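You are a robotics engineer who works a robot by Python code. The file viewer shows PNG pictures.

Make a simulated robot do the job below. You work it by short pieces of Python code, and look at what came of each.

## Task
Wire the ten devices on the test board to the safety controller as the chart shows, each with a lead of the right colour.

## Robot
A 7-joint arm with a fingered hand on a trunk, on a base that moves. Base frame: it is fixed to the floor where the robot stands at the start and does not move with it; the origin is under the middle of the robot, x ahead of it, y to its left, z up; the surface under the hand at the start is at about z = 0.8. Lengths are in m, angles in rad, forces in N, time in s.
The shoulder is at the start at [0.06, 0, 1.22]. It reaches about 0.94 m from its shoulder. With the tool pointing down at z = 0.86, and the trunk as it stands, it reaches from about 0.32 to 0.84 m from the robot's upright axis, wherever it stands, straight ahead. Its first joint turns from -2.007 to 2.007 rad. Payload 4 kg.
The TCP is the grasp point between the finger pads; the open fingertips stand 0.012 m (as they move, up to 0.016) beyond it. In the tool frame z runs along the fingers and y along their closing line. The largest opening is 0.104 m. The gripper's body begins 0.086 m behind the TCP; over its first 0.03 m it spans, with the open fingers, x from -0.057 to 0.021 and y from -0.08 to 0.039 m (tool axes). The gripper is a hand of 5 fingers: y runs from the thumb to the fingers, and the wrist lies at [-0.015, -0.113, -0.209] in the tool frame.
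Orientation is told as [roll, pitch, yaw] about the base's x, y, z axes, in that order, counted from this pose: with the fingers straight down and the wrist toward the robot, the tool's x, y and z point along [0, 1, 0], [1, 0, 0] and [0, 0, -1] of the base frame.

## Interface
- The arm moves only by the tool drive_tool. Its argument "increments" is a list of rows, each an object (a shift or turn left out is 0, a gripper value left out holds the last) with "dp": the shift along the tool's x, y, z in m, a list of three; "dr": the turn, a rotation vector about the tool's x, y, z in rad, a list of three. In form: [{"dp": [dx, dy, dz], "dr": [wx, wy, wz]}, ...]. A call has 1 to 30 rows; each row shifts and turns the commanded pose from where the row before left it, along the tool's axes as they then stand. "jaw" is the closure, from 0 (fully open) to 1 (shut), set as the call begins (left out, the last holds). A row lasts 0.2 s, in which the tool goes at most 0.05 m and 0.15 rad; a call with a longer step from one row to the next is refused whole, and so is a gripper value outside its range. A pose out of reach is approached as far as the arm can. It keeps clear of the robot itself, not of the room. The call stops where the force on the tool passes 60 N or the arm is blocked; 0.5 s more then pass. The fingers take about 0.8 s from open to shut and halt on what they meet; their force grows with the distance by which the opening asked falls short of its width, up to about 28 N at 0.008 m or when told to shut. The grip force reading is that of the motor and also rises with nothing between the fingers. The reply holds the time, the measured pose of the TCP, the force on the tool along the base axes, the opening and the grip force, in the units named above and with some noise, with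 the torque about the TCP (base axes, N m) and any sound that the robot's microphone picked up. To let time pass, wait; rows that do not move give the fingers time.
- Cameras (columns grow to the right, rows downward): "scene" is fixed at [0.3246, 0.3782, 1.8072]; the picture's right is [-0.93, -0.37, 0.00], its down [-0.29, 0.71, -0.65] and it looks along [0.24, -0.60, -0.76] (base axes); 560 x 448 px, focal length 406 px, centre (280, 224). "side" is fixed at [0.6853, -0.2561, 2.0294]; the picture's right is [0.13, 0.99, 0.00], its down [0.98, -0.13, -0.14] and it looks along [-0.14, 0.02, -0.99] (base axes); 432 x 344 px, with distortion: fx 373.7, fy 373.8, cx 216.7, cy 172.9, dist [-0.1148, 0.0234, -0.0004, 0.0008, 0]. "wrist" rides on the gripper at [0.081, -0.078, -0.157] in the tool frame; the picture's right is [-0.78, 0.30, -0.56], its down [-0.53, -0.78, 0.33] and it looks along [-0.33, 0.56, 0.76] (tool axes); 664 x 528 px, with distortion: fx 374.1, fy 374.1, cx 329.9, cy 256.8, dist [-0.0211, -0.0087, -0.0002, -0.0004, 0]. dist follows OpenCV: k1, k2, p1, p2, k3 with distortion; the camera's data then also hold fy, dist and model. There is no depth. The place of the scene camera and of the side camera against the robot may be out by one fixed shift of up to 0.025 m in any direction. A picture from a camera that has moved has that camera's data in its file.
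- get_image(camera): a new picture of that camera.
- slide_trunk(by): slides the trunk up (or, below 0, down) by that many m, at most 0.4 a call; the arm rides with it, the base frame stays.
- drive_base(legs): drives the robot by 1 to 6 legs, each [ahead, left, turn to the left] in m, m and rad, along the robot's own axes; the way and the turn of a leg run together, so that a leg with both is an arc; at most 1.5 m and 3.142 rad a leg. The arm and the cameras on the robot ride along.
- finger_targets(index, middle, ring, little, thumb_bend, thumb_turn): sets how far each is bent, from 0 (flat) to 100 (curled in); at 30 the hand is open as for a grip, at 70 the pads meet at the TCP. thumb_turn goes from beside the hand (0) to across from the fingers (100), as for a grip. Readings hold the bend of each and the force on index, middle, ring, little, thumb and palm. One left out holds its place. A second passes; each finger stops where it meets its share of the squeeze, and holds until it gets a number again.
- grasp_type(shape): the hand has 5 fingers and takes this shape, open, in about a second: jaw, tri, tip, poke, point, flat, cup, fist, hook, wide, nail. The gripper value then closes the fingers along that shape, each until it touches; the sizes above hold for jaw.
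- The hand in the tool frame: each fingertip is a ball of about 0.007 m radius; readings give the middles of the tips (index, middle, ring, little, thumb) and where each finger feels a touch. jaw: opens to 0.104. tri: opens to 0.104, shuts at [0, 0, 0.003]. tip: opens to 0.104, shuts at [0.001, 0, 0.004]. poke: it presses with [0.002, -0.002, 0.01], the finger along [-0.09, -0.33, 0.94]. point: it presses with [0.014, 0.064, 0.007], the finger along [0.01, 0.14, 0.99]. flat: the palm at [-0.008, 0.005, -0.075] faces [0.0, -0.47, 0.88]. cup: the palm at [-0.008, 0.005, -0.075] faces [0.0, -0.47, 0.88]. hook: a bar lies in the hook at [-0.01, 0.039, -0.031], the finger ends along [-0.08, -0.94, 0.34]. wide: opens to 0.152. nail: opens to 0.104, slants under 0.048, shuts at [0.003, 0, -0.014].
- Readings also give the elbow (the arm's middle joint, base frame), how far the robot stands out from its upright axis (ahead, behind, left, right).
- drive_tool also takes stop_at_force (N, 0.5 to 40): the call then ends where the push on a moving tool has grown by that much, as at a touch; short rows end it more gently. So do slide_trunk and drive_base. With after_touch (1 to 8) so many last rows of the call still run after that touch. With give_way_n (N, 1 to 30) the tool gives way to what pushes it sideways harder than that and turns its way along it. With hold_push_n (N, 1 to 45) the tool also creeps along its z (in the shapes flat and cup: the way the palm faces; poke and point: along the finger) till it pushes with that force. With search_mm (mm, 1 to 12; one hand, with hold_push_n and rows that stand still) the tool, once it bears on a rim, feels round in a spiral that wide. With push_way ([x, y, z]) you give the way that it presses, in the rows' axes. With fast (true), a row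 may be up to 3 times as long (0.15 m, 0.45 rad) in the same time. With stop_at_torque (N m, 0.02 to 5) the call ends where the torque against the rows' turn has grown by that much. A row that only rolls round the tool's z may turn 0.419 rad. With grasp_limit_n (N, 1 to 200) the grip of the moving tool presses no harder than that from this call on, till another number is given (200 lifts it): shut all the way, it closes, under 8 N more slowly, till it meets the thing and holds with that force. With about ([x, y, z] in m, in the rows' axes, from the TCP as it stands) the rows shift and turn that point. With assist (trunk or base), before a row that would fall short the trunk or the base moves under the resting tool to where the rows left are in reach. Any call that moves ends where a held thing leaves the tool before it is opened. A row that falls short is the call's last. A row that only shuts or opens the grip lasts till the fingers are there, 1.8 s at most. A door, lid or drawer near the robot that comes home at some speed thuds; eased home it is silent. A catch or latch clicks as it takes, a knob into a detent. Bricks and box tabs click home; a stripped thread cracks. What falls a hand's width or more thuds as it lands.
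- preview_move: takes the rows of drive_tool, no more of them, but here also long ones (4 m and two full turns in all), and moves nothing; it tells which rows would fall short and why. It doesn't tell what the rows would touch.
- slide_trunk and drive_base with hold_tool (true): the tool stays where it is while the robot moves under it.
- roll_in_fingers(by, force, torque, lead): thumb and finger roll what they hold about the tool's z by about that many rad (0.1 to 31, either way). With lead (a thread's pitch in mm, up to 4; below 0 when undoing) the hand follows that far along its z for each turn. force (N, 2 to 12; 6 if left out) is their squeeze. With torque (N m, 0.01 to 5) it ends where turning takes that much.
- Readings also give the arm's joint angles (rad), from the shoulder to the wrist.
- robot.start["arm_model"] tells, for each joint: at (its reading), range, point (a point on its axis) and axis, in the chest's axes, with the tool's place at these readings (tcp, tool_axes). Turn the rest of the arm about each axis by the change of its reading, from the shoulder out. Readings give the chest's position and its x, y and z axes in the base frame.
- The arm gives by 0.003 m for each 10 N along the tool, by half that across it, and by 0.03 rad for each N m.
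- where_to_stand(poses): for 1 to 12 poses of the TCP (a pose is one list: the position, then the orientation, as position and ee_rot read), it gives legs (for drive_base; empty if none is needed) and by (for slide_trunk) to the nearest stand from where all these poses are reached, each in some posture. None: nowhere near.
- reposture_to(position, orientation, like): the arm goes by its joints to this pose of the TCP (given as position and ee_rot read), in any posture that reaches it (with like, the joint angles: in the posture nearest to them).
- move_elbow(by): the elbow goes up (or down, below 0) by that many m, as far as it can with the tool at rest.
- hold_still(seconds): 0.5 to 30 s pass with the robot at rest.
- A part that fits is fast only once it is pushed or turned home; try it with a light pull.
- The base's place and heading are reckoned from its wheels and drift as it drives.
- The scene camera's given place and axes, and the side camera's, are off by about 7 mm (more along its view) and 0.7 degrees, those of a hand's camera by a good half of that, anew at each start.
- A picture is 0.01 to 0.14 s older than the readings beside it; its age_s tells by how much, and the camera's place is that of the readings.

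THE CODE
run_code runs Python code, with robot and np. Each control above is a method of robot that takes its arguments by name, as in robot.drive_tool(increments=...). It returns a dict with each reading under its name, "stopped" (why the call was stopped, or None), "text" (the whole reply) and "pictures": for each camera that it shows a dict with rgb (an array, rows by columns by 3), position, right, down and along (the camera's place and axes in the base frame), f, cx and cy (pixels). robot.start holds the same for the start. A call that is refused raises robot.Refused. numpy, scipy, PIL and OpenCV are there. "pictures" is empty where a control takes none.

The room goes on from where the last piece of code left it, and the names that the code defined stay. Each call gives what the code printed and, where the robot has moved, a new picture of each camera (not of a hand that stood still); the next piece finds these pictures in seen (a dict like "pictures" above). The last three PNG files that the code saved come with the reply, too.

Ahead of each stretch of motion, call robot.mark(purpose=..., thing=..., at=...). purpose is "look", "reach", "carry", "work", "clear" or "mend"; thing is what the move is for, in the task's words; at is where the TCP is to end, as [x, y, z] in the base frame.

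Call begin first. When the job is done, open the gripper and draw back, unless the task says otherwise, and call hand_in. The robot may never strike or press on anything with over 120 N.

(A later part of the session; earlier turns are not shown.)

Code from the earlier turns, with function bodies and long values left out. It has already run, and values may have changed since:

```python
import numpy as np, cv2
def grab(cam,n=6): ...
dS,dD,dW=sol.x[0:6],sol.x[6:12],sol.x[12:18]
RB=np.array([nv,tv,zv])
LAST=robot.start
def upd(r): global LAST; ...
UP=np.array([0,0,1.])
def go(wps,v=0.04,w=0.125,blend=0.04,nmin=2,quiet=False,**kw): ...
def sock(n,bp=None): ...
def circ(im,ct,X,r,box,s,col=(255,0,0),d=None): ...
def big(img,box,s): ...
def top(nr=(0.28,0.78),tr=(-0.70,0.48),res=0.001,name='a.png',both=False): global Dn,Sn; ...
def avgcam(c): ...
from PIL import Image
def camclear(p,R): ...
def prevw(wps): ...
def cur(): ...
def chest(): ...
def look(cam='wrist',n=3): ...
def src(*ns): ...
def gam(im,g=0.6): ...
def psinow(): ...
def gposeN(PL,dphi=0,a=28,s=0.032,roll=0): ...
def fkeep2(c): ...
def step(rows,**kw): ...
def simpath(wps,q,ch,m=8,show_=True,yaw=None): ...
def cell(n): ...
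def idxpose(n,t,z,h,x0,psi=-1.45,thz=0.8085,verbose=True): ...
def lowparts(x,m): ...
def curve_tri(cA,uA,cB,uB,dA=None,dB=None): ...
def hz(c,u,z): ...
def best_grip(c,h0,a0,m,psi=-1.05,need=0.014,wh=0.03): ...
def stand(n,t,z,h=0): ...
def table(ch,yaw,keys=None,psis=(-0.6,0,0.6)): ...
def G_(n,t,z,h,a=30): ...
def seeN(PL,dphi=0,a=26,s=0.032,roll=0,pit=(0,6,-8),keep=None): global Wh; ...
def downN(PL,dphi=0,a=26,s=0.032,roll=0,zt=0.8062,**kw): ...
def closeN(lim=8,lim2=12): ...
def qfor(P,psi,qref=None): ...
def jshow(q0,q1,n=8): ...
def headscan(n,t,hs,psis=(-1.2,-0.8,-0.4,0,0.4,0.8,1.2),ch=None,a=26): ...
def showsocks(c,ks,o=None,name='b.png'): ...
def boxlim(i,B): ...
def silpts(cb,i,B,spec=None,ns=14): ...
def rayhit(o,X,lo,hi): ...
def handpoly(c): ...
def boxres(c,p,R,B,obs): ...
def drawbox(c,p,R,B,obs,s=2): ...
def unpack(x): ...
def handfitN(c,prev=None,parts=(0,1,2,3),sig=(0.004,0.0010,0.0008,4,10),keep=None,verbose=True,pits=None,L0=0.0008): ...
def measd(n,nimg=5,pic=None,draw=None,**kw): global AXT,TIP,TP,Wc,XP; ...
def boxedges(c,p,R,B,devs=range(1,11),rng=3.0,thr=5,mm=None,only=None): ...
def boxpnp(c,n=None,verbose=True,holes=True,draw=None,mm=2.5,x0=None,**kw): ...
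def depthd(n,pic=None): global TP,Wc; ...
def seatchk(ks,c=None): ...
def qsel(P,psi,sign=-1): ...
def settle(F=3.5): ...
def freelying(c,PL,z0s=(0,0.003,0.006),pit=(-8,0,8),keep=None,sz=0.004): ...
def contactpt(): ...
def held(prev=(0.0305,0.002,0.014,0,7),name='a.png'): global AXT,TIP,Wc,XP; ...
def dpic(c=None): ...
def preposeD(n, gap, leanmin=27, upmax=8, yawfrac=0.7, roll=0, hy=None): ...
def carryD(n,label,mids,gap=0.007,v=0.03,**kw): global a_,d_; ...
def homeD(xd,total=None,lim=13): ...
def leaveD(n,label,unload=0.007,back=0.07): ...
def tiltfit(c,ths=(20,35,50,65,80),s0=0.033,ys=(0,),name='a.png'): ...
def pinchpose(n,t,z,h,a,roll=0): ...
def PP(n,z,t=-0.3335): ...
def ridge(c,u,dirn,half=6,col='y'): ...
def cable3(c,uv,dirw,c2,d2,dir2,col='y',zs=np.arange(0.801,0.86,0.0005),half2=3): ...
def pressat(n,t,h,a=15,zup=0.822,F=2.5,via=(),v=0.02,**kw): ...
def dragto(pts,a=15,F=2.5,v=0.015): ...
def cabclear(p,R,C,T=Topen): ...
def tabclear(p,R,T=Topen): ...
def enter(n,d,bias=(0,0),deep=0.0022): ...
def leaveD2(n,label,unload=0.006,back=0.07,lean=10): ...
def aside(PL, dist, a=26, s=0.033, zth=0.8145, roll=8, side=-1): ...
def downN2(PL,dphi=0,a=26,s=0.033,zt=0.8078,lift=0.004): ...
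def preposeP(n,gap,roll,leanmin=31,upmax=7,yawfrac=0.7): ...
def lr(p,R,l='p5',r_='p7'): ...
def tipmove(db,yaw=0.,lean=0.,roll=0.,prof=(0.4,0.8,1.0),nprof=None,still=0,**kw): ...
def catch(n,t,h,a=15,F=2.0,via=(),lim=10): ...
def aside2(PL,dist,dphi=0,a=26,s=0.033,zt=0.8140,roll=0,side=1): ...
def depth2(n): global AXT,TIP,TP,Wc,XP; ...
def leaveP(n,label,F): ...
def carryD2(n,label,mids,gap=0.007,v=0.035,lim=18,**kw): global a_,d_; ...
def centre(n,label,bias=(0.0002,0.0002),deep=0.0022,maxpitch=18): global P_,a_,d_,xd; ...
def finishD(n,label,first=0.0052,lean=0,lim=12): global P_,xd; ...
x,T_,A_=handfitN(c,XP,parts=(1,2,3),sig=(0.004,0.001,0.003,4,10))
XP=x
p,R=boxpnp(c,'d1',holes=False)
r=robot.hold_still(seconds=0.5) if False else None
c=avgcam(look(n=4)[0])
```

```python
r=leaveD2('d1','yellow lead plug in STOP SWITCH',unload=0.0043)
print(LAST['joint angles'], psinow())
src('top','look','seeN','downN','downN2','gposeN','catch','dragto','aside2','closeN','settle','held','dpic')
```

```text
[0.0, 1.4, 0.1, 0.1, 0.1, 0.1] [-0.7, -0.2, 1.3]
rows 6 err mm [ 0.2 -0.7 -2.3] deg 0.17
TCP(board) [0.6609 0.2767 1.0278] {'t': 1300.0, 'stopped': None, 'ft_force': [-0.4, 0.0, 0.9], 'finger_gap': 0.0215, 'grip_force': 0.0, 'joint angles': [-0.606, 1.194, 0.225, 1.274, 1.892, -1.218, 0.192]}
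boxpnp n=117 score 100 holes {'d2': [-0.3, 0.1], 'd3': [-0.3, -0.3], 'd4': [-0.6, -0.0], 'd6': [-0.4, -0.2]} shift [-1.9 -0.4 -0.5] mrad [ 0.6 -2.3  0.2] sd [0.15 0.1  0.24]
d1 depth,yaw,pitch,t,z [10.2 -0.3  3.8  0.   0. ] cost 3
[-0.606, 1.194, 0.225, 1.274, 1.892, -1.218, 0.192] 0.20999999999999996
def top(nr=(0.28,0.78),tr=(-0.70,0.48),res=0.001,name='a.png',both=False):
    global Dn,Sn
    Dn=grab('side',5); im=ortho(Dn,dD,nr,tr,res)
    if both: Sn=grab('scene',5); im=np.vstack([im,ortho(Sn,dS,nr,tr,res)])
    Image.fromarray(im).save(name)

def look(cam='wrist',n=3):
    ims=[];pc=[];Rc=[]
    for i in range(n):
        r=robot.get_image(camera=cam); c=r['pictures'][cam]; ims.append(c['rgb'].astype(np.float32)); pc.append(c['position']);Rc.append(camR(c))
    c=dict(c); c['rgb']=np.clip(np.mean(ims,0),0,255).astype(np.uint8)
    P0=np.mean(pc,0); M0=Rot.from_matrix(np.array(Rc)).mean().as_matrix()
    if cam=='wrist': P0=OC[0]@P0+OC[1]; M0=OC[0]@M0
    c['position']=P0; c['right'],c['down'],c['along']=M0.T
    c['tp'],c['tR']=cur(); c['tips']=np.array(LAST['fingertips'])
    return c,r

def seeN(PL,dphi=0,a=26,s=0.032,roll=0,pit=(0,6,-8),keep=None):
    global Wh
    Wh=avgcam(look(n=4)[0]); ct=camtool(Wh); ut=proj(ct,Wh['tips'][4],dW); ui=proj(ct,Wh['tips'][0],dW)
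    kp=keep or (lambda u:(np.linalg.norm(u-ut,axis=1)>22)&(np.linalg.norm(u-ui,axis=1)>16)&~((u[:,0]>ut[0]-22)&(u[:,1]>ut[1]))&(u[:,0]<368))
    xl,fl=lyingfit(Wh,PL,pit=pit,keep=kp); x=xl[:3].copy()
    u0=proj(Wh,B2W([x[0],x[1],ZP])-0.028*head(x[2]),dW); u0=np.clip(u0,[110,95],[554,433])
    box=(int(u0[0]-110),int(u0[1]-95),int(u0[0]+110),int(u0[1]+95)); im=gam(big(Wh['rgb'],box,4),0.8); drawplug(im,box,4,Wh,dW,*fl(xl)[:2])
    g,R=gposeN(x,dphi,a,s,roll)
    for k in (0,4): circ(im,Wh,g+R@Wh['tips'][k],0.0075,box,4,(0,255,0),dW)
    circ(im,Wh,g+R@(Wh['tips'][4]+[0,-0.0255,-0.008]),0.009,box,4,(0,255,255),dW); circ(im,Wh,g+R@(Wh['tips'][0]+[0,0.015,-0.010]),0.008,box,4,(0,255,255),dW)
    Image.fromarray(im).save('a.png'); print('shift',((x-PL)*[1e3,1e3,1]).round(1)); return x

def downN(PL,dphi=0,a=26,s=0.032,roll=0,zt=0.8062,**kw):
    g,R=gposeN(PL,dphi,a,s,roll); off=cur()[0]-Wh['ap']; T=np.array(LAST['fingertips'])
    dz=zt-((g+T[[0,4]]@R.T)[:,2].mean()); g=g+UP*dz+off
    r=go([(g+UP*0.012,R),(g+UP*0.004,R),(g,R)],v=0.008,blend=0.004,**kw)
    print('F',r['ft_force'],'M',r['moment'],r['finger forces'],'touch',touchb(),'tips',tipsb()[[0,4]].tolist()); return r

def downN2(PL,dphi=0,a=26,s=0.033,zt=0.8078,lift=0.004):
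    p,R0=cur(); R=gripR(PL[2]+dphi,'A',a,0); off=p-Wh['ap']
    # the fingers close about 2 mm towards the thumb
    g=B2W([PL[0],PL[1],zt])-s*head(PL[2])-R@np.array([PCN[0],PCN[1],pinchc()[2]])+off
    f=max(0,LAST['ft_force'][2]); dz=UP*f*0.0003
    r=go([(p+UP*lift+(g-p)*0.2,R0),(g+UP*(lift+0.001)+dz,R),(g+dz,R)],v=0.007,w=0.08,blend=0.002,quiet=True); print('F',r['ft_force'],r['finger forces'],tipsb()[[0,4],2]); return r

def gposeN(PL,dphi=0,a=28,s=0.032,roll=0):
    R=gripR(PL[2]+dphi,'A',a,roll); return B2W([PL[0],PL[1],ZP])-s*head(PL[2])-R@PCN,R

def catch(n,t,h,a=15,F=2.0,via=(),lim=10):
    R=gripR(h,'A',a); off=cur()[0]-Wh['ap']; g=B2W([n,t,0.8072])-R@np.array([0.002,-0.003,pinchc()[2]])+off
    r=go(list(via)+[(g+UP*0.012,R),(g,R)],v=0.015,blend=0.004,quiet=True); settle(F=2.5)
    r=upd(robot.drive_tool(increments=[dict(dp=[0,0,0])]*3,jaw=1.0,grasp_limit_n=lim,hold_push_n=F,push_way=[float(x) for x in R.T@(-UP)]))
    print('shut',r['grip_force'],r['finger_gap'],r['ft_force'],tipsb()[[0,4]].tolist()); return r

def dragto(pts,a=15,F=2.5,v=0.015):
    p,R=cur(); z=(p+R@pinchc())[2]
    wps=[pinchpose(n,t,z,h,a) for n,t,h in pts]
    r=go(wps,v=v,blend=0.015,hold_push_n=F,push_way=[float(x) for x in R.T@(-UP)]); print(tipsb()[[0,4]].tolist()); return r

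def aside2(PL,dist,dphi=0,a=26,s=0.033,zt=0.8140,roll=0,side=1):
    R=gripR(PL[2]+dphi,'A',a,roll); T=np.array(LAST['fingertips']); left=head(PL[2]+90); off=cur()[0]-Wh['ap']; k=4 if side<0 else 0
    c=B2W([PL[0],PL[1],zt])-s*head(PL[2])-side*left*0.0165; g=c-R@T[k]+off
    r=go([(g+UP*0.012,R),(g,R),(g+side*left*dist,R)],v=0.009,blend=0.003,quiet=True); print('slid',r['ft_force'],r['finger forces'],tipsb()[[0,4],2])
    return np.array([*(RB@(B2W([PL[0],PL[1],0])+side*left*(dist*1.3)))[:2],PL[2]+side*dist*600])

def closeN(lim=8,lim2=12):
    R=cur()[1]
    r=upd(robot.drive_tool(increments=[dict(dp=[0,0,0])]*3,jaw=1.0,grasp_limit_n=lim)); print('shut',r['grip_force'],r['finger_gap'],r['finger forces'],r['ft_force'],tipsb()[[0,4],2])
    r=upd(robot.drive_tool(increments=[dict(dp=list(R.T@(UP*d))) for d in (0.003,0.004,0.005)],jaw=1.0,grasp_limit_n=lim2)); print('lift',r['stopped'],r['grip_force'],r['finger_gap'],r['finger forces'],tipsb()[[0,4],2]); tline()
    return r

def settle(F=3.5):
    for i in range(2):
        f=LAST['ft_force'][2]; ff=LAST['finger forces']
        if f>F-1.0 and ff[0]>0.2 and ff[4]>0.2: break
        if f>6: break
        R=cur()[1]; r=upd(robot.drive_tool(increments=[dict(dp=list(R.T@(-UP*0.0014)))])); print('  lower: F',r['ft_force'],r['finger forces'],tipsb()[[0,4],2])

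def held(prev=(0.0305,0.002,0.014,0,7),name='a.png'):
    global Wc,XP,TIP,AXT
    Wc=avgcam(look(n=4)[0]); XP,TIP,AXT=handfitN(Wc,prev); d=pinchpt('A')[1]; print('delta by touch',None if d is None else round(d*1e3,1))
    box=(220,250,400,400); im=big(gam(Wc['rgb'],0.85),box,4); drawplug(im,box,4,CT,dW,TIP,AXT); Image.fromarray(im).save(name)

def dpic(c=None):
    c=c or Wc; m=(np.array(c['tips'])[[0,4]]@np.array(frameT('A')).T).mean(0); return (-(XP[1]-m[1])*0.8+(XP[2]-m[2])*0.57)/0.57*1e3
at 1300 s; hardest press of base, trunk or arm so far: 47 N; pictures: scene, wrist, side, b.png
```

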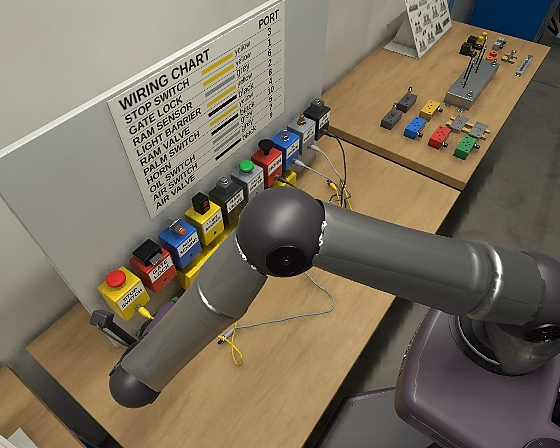

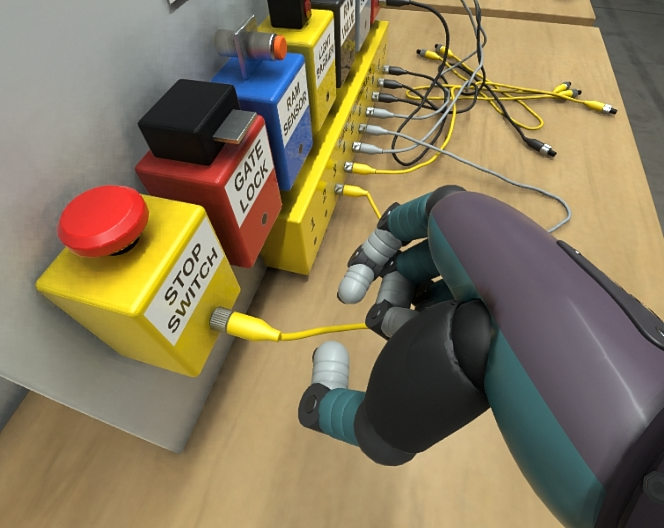

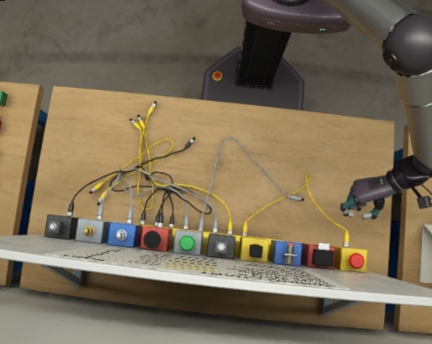

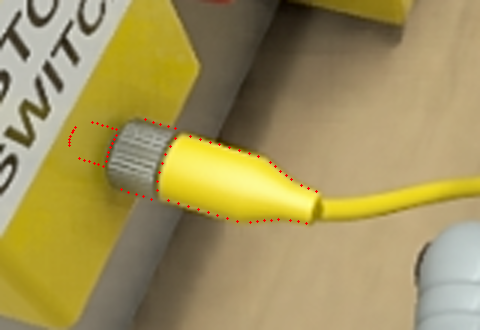

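```python
top(nr=(0.28,0.78),tr=(-0.62,0.42),res=0.0008,name='a.png')
c=avgcam(look(n=5)[0]); W1=c
Image.fromarray(big(gam(c['rgb'],0.9),(340,0,640,250),4)).save('b.png')
Sn=grab('scene',5); Image.fromarray(big(gam(Sn['rgb'],0.9),(170,230,350,390),6)).save('c.png')
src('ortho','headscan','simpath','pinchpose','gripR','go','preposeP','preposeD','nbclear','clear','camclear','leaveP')
```

```text
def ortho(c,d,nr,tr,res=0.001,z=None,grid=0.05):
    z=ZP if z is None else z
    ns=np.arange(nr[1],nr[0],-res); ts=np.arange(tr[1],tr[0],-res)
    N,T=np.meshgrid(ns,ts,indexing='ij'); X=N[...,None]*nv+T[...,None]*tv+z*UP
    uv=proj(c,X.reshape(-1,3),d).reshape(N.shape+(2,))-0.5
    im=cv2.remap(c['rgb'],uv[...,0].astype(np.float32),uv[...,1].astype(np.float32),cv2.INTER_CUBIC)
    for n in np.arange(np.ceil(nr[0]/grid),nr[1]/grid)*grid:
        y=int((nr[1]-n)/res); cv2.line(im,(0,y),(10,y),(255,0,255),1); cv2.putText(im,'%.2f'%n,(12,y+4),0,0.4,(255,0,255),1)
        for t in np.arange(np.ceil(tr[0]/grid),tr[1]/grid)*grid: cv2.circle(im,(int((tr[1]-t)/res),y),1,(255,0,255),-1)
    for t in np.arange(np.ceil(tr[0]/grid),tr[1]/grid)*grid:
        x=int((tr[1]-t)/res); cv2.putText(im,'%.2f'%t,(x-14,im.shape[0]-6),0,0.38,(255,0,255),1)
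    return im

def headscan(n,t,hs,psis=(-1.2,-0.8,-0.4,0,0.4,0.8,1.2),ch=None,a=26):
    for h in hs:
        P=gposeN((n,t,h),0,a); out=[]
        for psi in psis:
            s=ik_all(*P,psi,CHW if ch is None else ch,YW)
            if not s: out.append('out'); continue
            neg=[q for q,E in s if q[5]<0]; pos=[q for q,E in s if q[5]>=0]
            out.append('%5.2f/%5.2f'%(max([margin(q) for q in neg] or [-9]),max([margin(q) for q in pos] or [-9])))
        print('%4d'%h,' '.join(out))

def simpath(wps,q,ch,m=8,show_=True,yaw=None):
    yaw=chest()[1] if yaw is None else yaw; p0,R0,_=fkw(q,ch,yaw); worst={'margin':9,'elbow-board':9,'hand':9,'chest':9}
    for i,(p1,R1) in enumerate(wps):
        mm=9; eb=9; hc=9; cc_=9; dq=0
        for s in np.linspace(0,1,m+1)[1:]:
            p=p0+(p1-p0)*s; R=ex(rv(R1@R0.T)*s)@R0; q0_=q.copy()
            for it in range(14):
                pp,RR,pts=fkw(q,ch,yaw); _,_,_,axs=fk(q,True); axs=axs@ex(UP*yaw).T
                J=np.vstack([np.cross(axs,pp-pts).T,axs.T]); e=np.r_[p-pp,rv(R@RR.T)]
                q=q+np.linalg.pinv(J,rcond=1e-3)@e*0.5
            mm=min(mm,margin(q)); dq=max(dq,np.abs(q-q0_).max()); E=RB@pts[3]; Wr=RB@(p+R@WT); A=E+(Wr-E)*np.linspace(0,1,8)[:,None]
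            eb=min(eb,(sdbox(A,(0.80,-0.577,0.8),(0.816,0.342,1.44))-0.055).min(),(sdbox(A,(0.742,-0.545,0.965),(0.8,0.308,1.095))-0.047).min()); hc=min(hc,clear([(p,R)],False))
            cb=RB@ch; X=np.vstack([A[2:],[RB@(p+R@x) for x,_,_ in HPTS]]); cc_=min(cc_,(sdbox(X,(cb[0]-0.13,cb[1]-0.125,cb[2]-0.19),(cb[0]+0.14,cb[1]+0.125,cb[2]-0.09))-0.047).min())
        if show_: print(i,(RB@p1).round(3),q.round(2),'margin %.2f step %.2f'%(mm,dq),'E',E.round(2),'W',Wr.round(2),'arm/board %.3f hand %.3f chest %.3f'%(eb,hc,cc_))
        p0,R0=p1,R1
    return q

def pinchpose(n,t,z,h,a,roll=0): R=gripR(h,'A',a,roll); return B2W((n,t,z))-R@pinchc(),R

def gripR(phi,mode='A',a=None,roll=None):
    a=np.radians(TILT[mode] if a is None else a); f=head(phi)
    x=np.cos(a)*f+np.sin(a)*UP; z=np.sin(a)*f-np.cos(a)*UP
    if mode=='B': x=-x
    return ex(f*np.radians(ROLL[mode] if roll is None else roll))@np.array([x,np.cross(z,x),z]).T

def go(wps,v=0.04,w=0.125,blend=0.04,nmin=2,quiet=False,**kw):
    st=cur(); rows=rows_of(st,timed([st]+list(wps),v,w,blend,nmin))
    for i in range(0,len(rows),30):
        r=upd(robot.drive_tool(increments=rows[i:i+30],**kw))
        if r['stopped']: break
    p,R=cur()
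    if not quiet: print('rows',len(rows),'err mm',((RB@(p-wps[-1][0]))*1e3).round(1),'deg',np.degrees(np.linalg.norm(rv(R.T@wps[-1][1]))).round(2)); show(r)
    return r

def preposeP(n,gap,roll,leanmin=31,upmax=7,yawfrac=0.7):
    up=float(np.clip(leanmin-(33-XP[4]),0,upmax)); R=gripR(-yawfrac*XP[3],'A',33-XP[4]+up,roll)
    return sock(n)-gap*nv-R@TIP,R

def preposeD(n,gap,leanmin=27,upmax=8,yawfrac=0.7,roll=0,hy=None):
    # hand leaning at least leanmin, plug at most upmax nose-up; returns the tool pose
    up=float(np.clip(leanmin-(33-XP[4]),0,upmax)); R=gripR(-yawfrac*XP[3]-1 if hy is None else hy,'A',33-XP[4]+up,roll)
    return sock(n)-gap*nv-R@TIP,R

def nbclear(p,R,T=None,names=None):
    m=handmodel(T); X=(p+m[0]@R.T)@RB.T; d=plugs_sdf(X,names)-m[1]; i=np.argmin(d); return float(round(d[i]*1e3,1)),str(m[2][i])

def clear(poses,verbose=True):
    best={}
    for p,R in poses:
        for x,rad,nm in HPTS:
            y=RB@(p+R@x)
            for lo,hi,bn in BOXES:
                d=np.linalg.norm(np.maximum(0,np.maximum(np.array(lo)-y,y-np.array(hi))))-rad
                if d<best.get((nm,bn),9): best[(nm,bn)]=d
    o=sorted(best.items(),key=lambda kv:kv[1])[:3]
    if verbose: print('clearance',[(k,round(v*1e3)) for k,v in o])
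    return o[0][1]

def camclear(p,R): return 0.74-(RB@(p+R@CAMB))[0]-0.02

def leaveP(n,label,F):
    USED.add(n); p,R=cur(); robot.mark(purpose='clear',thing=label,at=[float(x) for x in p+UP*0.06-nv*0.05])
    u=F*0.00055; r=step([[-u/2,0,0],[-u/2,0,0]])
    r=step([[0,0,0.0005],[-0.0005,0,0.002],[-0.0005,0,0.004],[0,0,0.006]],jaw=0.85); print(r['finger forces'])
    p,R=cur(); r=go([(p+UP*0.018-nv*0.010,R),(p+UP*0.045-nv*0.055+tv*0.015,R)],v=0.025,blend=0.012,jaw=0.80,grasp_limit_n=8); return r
at 1300 s; hardest press of base, trunk or arm so far: 47 N; pictures: a.png, b.png, c.png
```

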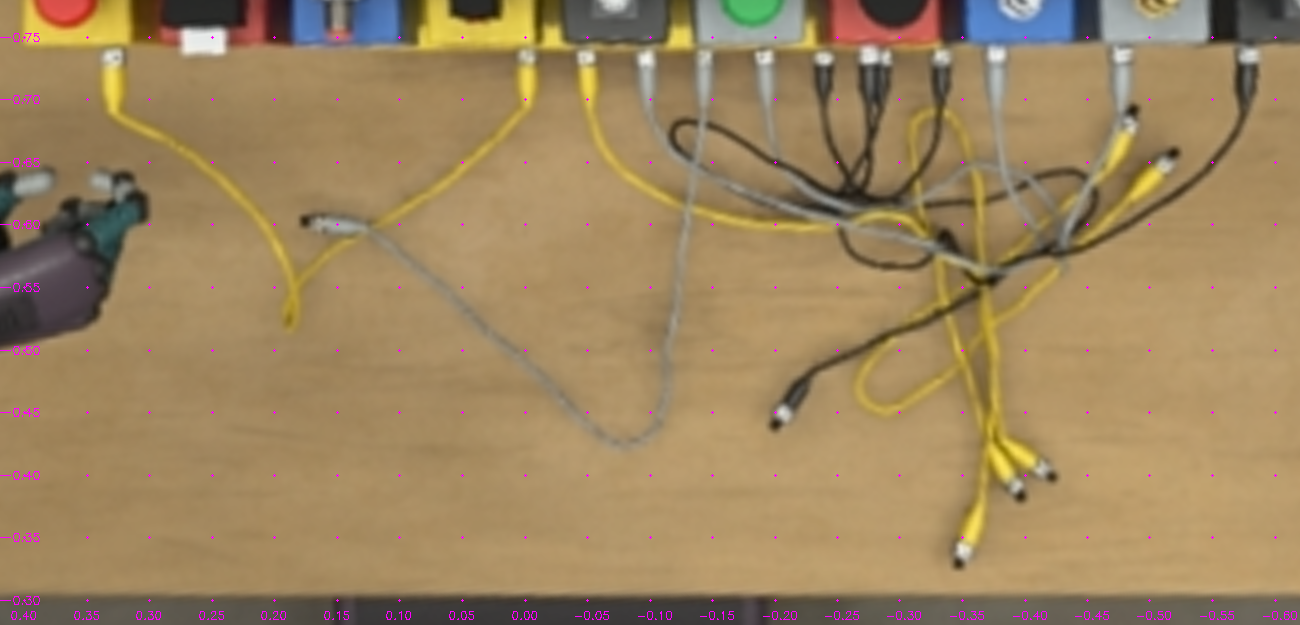

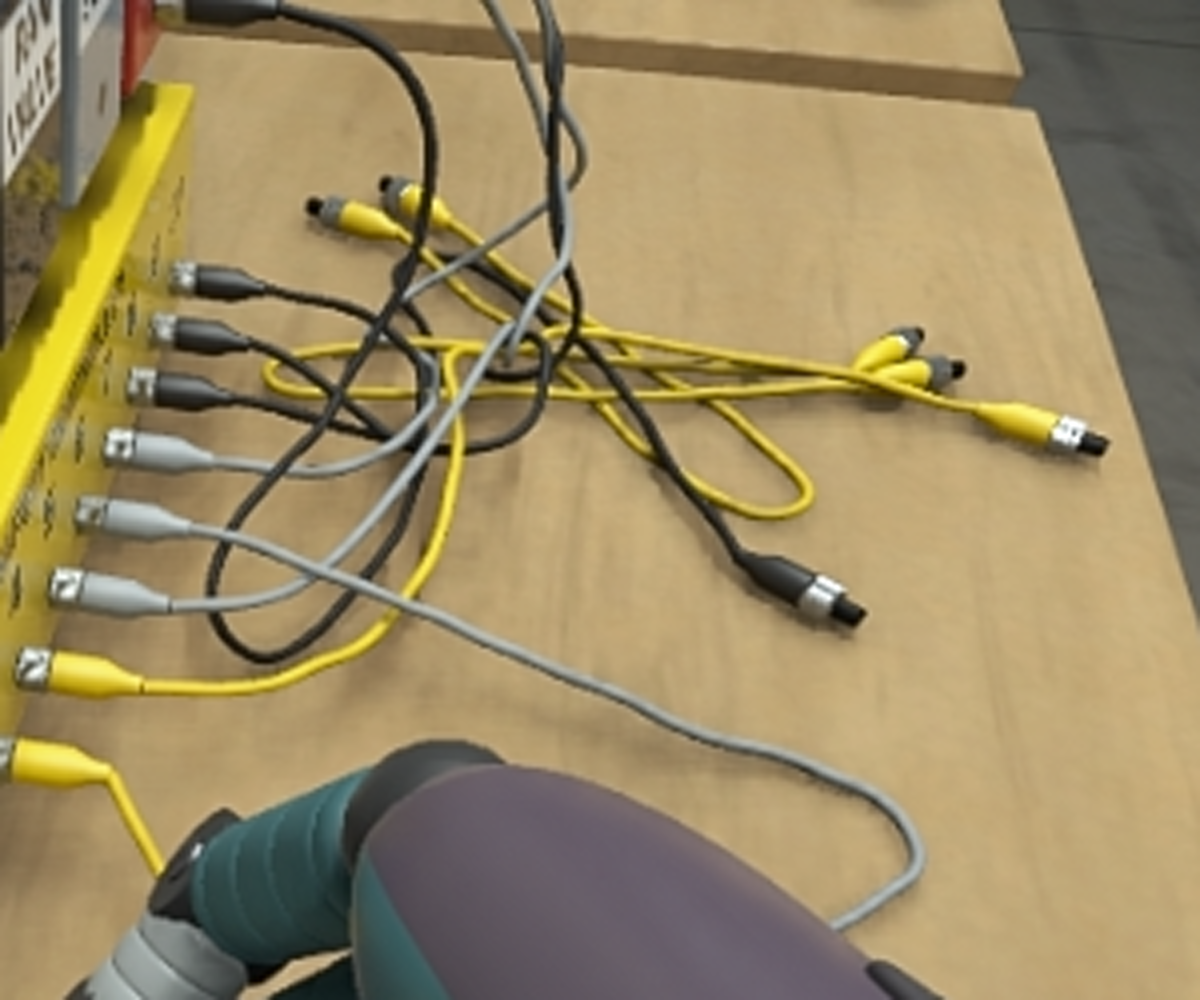

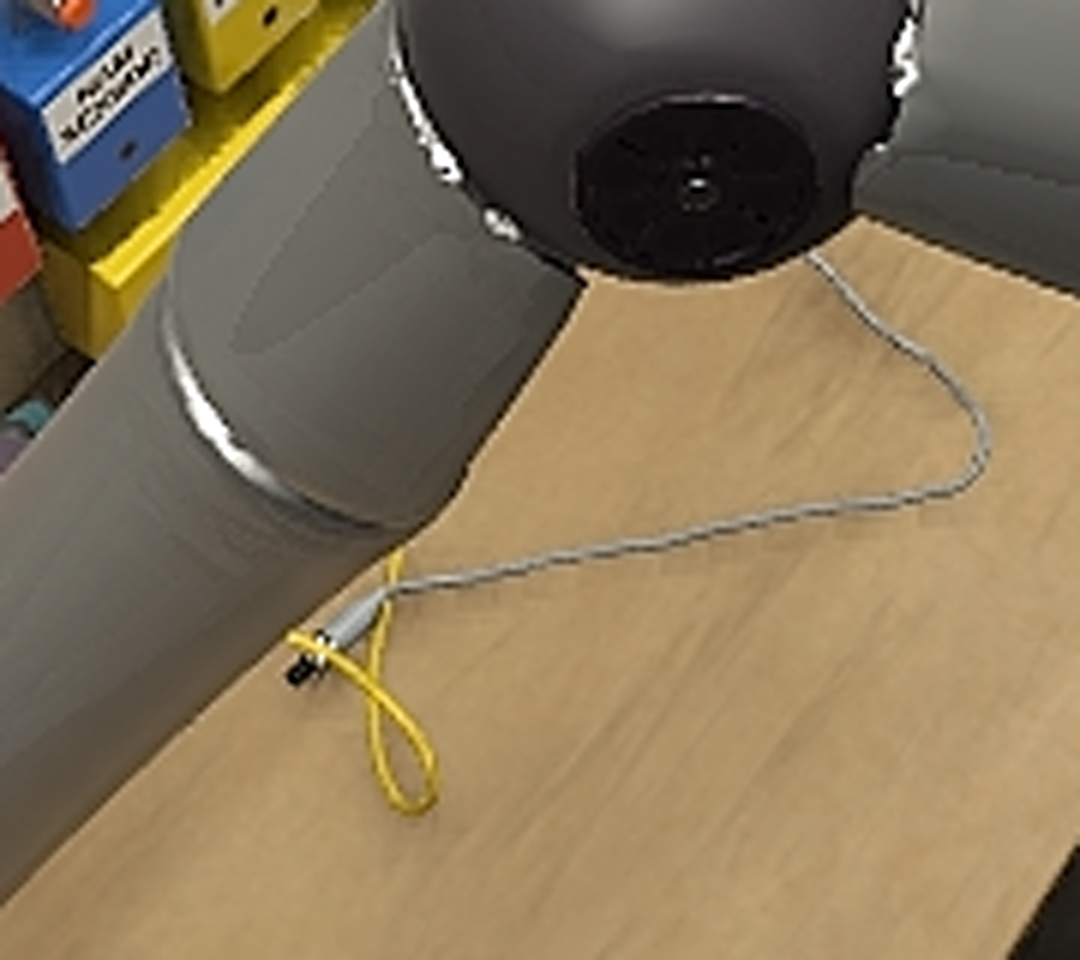

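```python
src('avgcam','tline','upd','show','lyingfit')
ch=chest()[0]; print(RB@ch)
p,R=cur()
w1=pinchpose(0.58,0.14,1.02,20,20); w2=pinchpose(0.556,0.08,0.92,42,16); w3=pinchpose(0.556,0.076,0.845,47,15)
w4=pinchpose(0.556,0.076,0.807,47,15); w5=pinchpose(0.47,0.04,0.807,52,15); w6=pinchpose(0.40,0.07,0.807,80,15); w7=pinchpose(0.385,0.12,0.807,90,15)
q=simpath([w1,w2,w3,w4,w5,w6,w7],np.array(LAST['joint angles']),ch)
headscan(0.42,0.21,[60,75,90],ch=ch); headscan(0.33,-0.347,[150,165,180],ch=ch)
```

```text
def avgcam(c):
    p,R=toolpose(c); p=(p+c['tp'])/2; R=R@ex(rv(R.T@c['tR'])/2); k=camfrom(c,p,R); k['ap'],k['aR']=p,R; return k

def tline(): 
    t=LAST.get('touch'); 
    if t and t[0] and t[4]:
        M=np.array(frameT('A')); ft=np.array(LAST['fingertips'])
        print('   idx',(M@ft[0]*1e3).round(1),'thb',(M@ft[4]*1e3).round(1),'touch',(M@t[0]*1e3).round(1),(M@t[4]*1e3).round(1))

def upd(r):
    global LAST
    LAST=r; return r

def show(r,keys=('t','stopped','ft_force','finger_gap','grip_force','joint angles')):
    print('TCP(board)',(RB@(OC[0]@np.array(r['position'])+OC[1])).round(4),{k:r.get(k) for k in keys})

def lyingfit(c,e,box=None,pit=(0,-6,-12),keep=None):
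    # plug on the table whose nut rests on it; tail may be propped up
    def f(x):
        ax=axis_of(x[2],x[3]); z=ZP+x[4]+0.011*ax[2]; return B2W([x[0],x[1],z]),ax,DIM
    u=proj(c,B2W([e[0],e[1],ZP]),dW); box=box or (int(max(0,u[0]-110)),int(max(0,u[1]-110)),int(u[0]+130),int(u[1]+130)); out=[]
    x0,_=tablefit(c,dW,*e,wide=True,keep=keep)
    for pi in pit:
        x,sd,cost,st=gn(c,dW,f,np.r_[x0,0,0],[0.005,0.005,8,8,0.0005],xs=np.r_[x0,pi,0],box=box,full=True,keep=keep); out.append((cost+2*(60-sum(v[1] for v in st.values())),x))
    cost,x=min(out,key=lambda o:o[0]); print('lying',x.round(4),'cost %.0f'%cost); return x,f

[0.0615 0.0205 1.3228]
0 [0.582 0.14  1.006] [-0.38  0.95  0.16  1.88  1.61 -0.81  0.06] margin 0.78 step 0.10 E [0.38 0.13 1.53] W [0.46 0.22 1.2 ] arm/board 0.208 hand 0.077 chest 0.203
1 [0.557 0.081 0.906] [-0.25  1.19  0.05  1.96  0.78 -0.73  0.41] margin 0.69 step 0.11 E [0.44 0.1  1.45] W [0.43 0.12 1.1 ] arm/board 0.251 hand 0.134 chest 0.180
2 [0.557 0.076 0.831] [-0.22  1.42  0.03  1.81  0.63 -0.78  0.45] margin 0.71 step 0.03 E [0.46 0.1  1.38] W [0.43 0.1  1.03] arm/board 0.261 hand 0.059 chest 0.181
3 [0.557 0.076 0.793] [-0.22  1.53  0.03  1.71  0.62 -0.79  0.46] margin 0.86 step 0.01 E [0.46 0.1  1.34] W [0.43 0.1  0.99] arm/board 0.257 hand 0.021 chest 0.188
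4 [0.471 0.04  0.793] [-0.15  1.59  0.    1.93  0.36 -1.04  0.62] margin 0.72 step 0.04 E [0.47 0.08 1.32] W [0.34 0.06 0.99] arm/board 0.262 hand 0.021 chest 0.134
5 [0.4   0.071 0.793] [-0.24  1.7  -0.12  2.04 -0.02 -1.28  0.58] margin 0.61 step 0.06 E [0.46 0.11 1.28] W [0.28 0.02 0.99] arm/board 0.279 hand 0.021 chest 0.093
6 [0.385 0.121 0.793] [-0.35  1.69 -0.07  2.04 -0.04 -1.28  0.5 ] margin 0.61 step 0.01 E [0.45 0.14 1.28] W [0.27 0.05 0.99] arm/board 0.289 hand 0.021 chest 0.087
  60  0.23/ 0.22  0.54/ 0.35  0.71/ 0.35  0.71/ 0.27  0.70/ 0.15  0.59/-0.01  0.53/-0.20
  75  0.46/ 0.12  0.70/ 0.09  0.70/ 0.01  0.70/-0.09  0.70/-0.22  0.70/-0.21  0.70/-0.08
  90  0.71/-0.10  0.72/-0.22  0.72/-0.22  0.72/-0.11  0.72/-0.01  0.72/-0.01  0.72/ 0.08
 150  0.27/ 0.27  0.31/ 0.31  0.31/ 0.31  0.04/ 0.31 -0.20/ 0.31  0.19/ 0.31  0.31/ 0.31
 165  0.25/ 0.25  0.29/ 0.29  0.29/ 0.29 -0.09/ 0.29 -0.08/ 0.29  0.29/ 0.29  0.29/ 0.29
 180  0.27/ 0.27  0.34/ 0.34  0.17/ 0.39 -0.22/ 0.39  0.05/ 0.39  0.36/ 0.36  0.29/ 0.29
at 1300 s; hardest press of base, trunk or arm so far: 47 N; pictures: none, as the robot has not moved
```

```python
robot.mark(purpose='reach',thing='grey lead from port 6',at=[float(x) for x in w4[0]])
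r=go([w1,w2,w3],v=0.04,blend=0.04,jaw=0.80,grasp_limit_n=8); print(psinow())
Wh=avgcam(look(n=4)[0]); box=(150,170,450,440); im=gam(big(Wh['rgb'],box,3),0.85)
g,R=w4
for k in (0,4): circ(im,Wh,g+R@Wh['tips'][k],0.0075,box,3,(0,255,0),dW)
Image.fromarray(im).save('a.png'); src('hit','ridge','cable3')
```

```text
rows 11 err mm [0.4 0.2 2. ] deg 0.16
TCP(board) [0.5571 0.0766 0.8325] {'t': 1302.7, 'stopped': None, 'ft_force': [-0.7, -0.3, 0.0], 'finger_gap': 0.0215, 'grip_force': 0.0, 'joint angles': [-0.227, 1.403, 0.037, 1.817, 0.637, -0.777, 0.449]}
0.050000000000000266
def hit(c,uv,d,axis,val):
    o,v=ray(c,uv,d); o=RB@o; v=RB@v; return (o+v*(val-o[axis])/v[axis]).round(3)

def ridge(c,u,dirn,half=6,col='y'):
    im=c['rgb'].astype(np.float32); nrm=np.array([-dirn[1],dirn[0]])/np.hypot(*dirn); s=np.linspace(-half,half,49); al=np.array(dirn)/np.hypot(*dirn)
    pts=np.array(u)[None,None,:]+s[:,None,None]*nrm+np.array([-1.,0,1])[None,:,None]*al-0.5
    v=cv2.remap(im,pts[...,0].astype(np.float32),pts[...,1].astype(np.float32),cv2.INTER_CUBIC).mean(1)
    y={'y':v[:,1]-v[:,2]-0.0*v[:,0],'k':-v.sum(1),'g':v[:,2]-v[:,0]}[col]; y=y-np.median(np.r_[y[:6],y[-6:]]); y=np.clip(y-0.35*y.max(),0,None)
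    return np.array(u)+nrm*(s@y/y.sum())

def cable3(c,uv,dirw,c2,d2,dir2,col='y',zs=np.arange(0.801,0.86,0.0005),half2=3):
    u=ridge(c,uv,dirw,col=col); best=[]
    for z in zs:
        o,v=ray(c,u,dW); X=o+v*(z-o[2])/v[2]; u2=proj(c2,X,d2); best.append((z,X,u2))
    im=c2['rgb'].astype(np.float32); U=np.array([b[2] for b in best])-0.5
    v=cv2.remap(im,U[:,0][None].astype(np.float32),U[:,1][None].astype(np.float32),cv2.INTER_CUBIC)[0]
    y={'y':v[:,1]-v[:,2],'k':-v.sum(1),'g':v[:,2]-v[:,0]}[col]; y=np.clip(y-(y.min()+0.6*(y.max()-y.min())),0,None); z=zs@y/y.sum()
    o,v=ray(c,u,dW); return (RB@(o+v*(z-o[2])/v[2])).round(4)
at 1303 s; hardest press of base, trunk or arm so far: 47 N; pictures: scene, wrist, side, a.png
```

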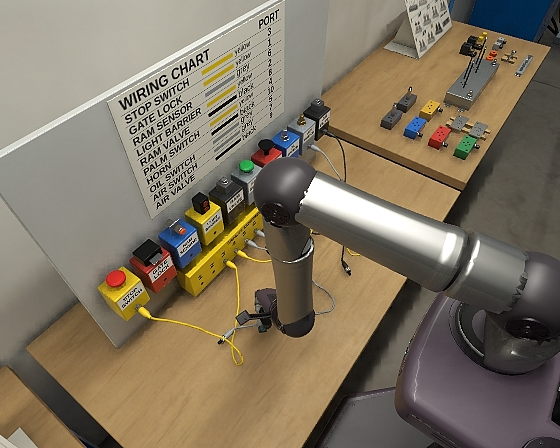

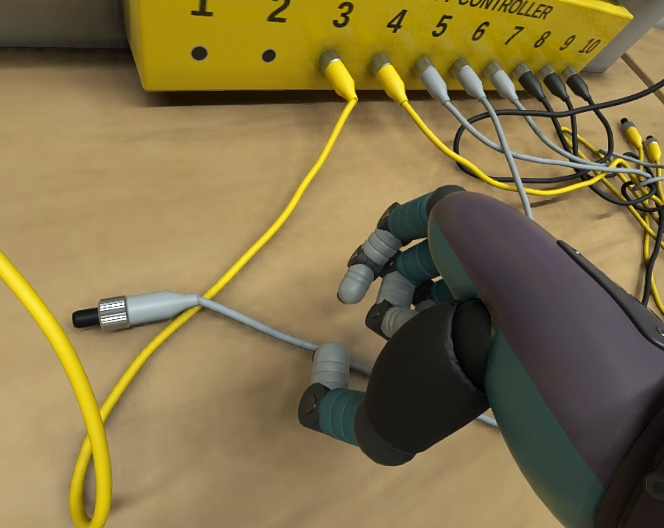

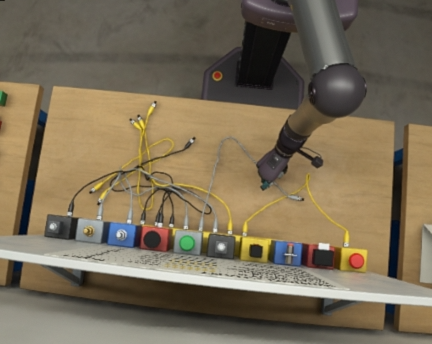

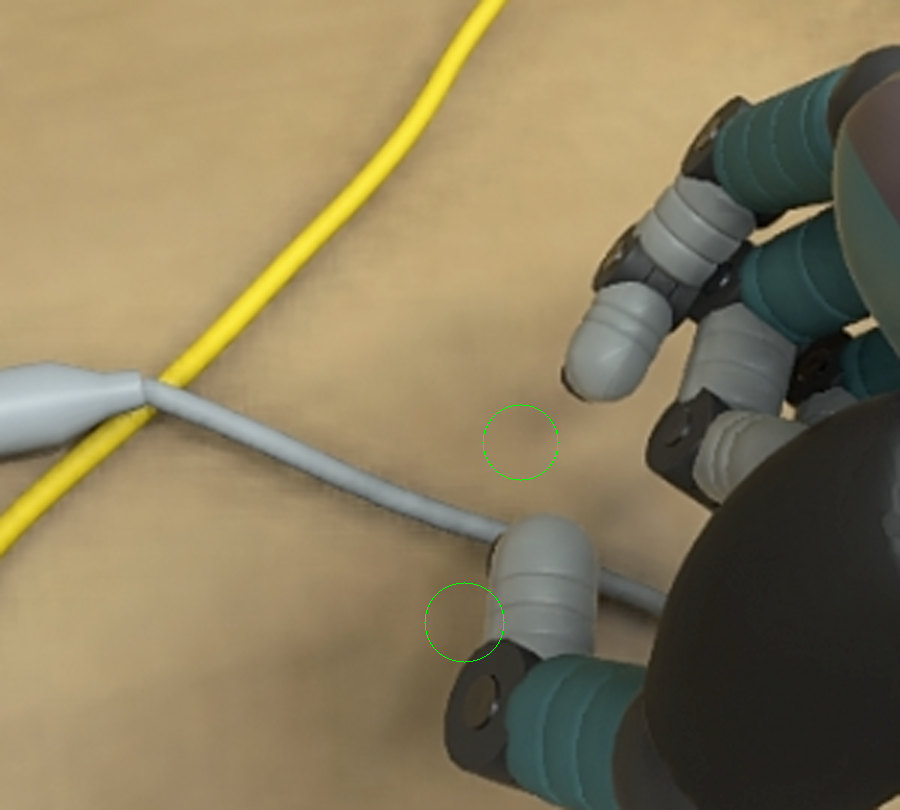

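```python
r=catch(0.556,0.076,47)
robot.mark(purpose='carry',thing='grey lead from port 6',at=[float(x) for x in w7[0]])
r=dragto([(0.49,0.025,47),(0.44,0.02,55)],F=2,v=0.02)
```

```text
lower: F [0.8, -0.1, 1.9] [1.0, 0.1, 0.0, 0.0, 0.9, 0.0] [0.8071 0.8083]
shut 0.1 0.0002 [-0.1, 1.4, 2.8] [[0.5619, 0.072, 0.8067], [0.5502, 0.0809, 0.8083]]
rows 9 err mm [ 0.9 -0.2  0.7] deg 0.48
TCP(board) [0.4431 0.0187 0.794 ] {'t': 1308.2, 'stopped': None, 'ft_force': [0.9, -0.3, 2.7], 'finger_gap': 0.0001, 'grip_force': 9.7, 'joint angles': [-0.113, 1.627, -0.035, 1.99, 0.253, -1.136, 0.649]}
[[0.449, 0.0177, 0.8086], [0.4361, 0.0244, 0.8097]]
at 1308 s; hardest press of base, trunk or arm so far: 47 N; pictures: scene, wrist, side
```

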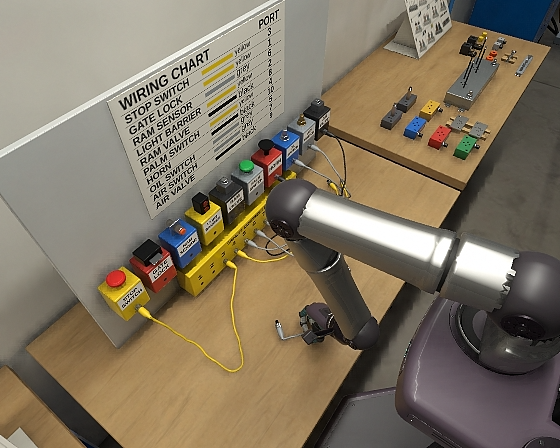

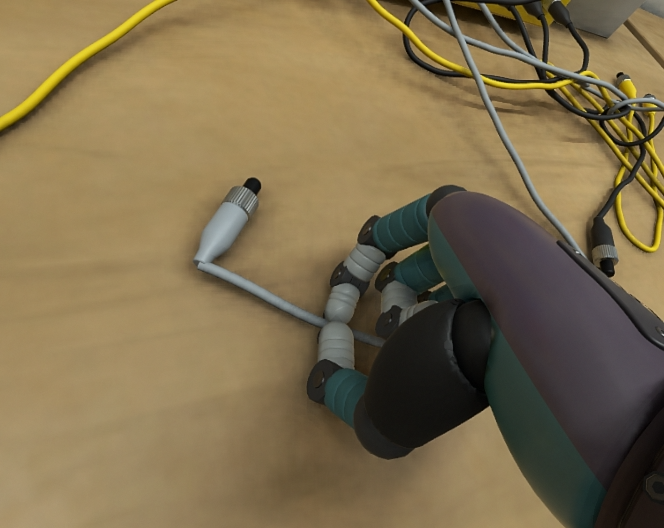

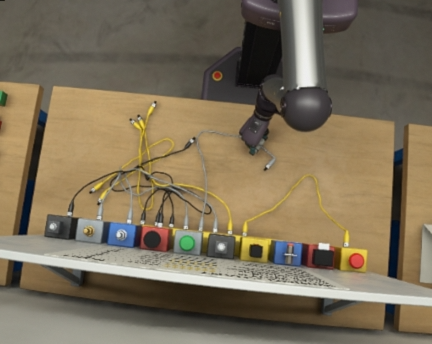

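```python
r=dragto([(0.395,0.05,72),(0.372,0.12,86)],F=2,v=0.02)
Wh=avgcam(look(n=2)[0]); print(psinow())
```

```text
rows 9 err mm [-0.3 -0.5 -0.6] deg 0.44
TCP(board) [0.3733 0.1177 0.7934] {'t': 1311.0, 'stopped': None, 'ft_force': [-0.2, -1.0, 2.1], 'finger_gap': 0.0001, 'grip_force': 9.6, 'joint angles': [-0.332, 1.705, -0.024, 2.065, 0.03, -1.312, 0.487]}
[[0.3791, 0.12, 0.8079], [0.3646, 0.119, 0.8093]]
-0.06000000000000005
at 1311 s; hardest press of base, trunk or arm so far: 47 N; pictures: scene, wrist, side
```

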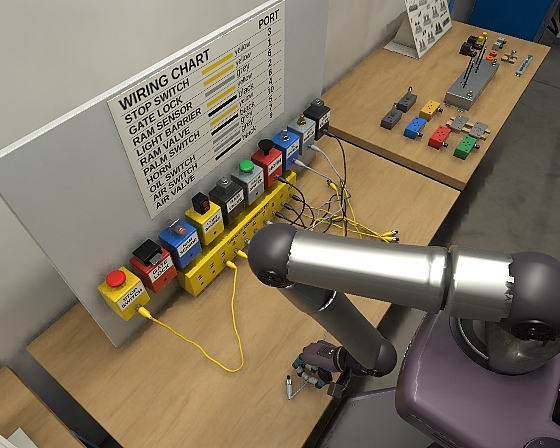

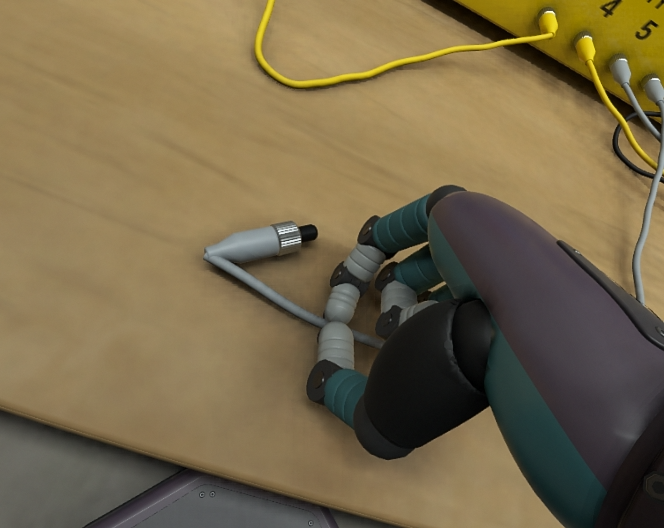

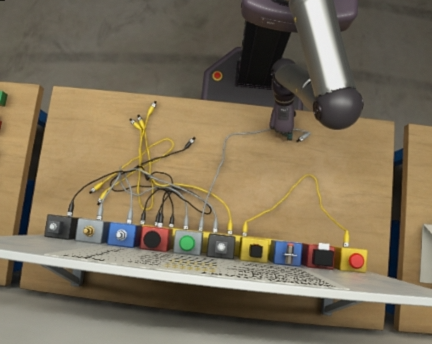

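```python
r=dragto([(0.372,0.078,86)],F=2,v=0.02)
p,R=cur(); robot.mark(purpose='clear',thing='grey lead from port 6',at=[float(x) for x in p+UP*0.08])
r=upd(robot.drive_tool(increments=[dict(dp=list(R.T@(UP*0.001)))],jaw=0.80,grasp_limit_n=8))
w1=pinchpose(0.385,0.05,0.88,95,18)
r=go([(p+UP*0.02,R),w1],v=0.035,blend=0.01); print(psinow())
top(nr=(0.28,0.78),tr=(-0.62,0.42),res=0.0008,name='a.png')
```

```text
rows 4 err mm [-0.3  1.6 -1.6] deg 0.32
TCP(board) [0.3733 0.0778 0.7918] {'t': 1312.5, 'stopped': None, 'ft_force': [0.0, 0.3, 1.6], 'finger_gap': 0.0001, 'grip_force': 10.5, 'joint angles': [-0.262, 1.738, -0.126, 2.07, -0.084, -1.367, 0.538]}
[[0.379, 0.08, 0.8064], [0.3645, 0.079, 0.8076]]
rows 5 err mm [ 0.9 -0.3  1.5] deg 0.16
TCP(board) [0.3862 0.0501 0.8672] {'t': 1315.3, 'stopped': None, 'ft_force': [0.0, -0.5, 0.0], 'finger_gap': 0.0218, 'grip_force': 0.1, 'joint angles': [-0.234, 1.567, -0.337, 2.213, -0.412, -1.417, 0.614]}
-0.6399999999999999
at 1315 s; hardest press of base, trunk or arm so far: 47 N; pictures: scene, wrist, side, a.png
```

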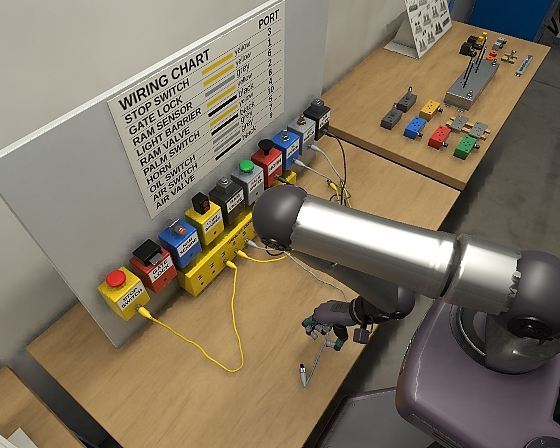

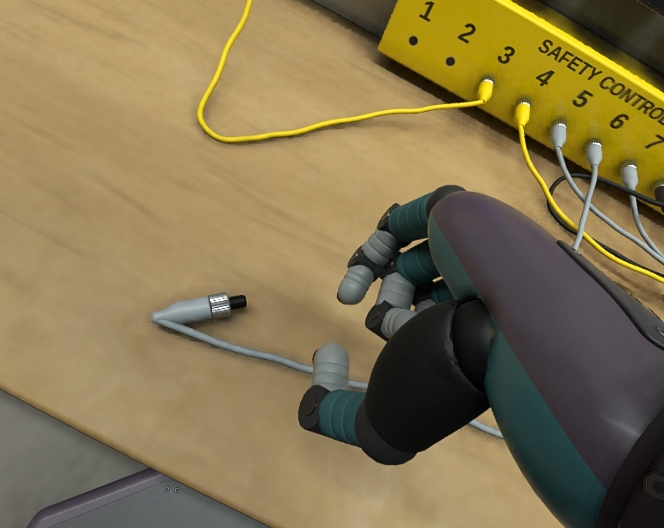

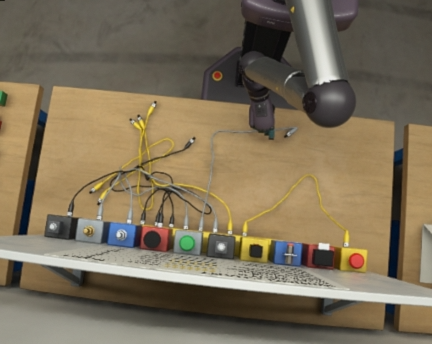

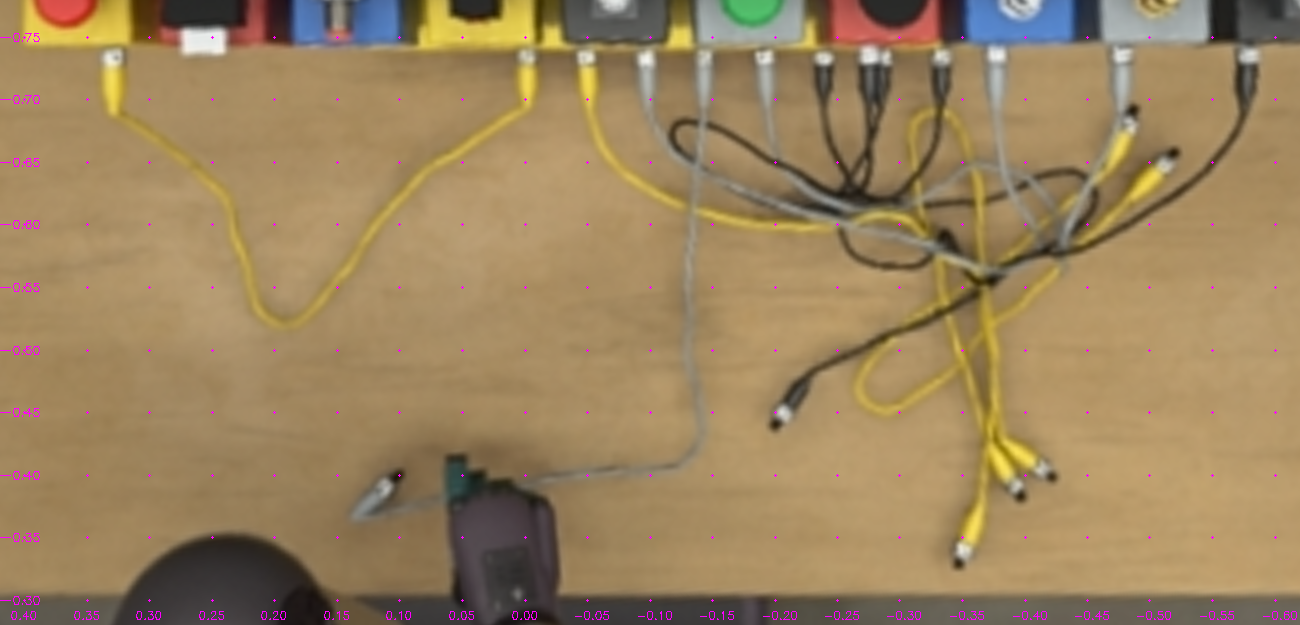

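```python
PL=np.array([0.329,-0.347,165.])
g,R=gposeN(PL,0,26); hov=(g+UP*0.034,R)
wps=[pinchpose(0.39,-0.10,0.91,115,22),pinchpose(0.37,-0.27,0.89,150,26),hov]
q=simpath(wps+[(g,R)],np.array(LAST['joint angles']),chest()[0]); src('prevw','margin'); prevw(wps+[(g,R)])
```

```text
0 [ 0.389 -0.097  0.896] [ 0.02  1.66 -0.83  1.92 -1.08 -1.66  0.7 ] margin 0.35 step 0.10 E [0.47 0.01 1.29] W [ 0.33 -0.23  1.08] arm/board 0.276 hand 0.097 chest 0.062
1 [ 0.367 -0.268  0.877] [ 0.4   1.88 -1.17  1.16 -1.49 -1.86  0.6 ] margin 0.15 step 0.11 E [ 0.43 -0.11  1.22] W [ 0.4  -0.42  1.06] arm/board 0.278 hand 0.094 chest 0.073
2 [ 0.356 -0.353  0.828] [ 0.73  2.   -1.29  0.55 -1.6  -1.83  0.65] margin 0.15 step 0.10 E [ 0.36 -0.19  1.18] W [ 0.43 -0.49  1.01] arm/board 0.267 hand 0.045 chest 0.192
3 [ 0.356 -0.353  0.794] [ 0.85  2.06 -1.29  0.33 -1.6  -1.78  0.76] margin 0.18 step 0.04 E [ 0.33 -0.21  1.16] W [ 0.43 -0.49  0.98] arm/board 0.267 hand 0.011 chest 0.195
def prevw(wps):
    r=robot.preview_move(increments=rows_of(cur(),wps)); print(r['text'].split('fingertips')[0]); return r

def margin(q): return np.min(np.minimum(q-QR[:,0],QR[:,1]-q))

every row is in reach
at 1315 s; hardest press of base, trunk or arm so far: 47 N; pictures: scene, wrist, side
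```

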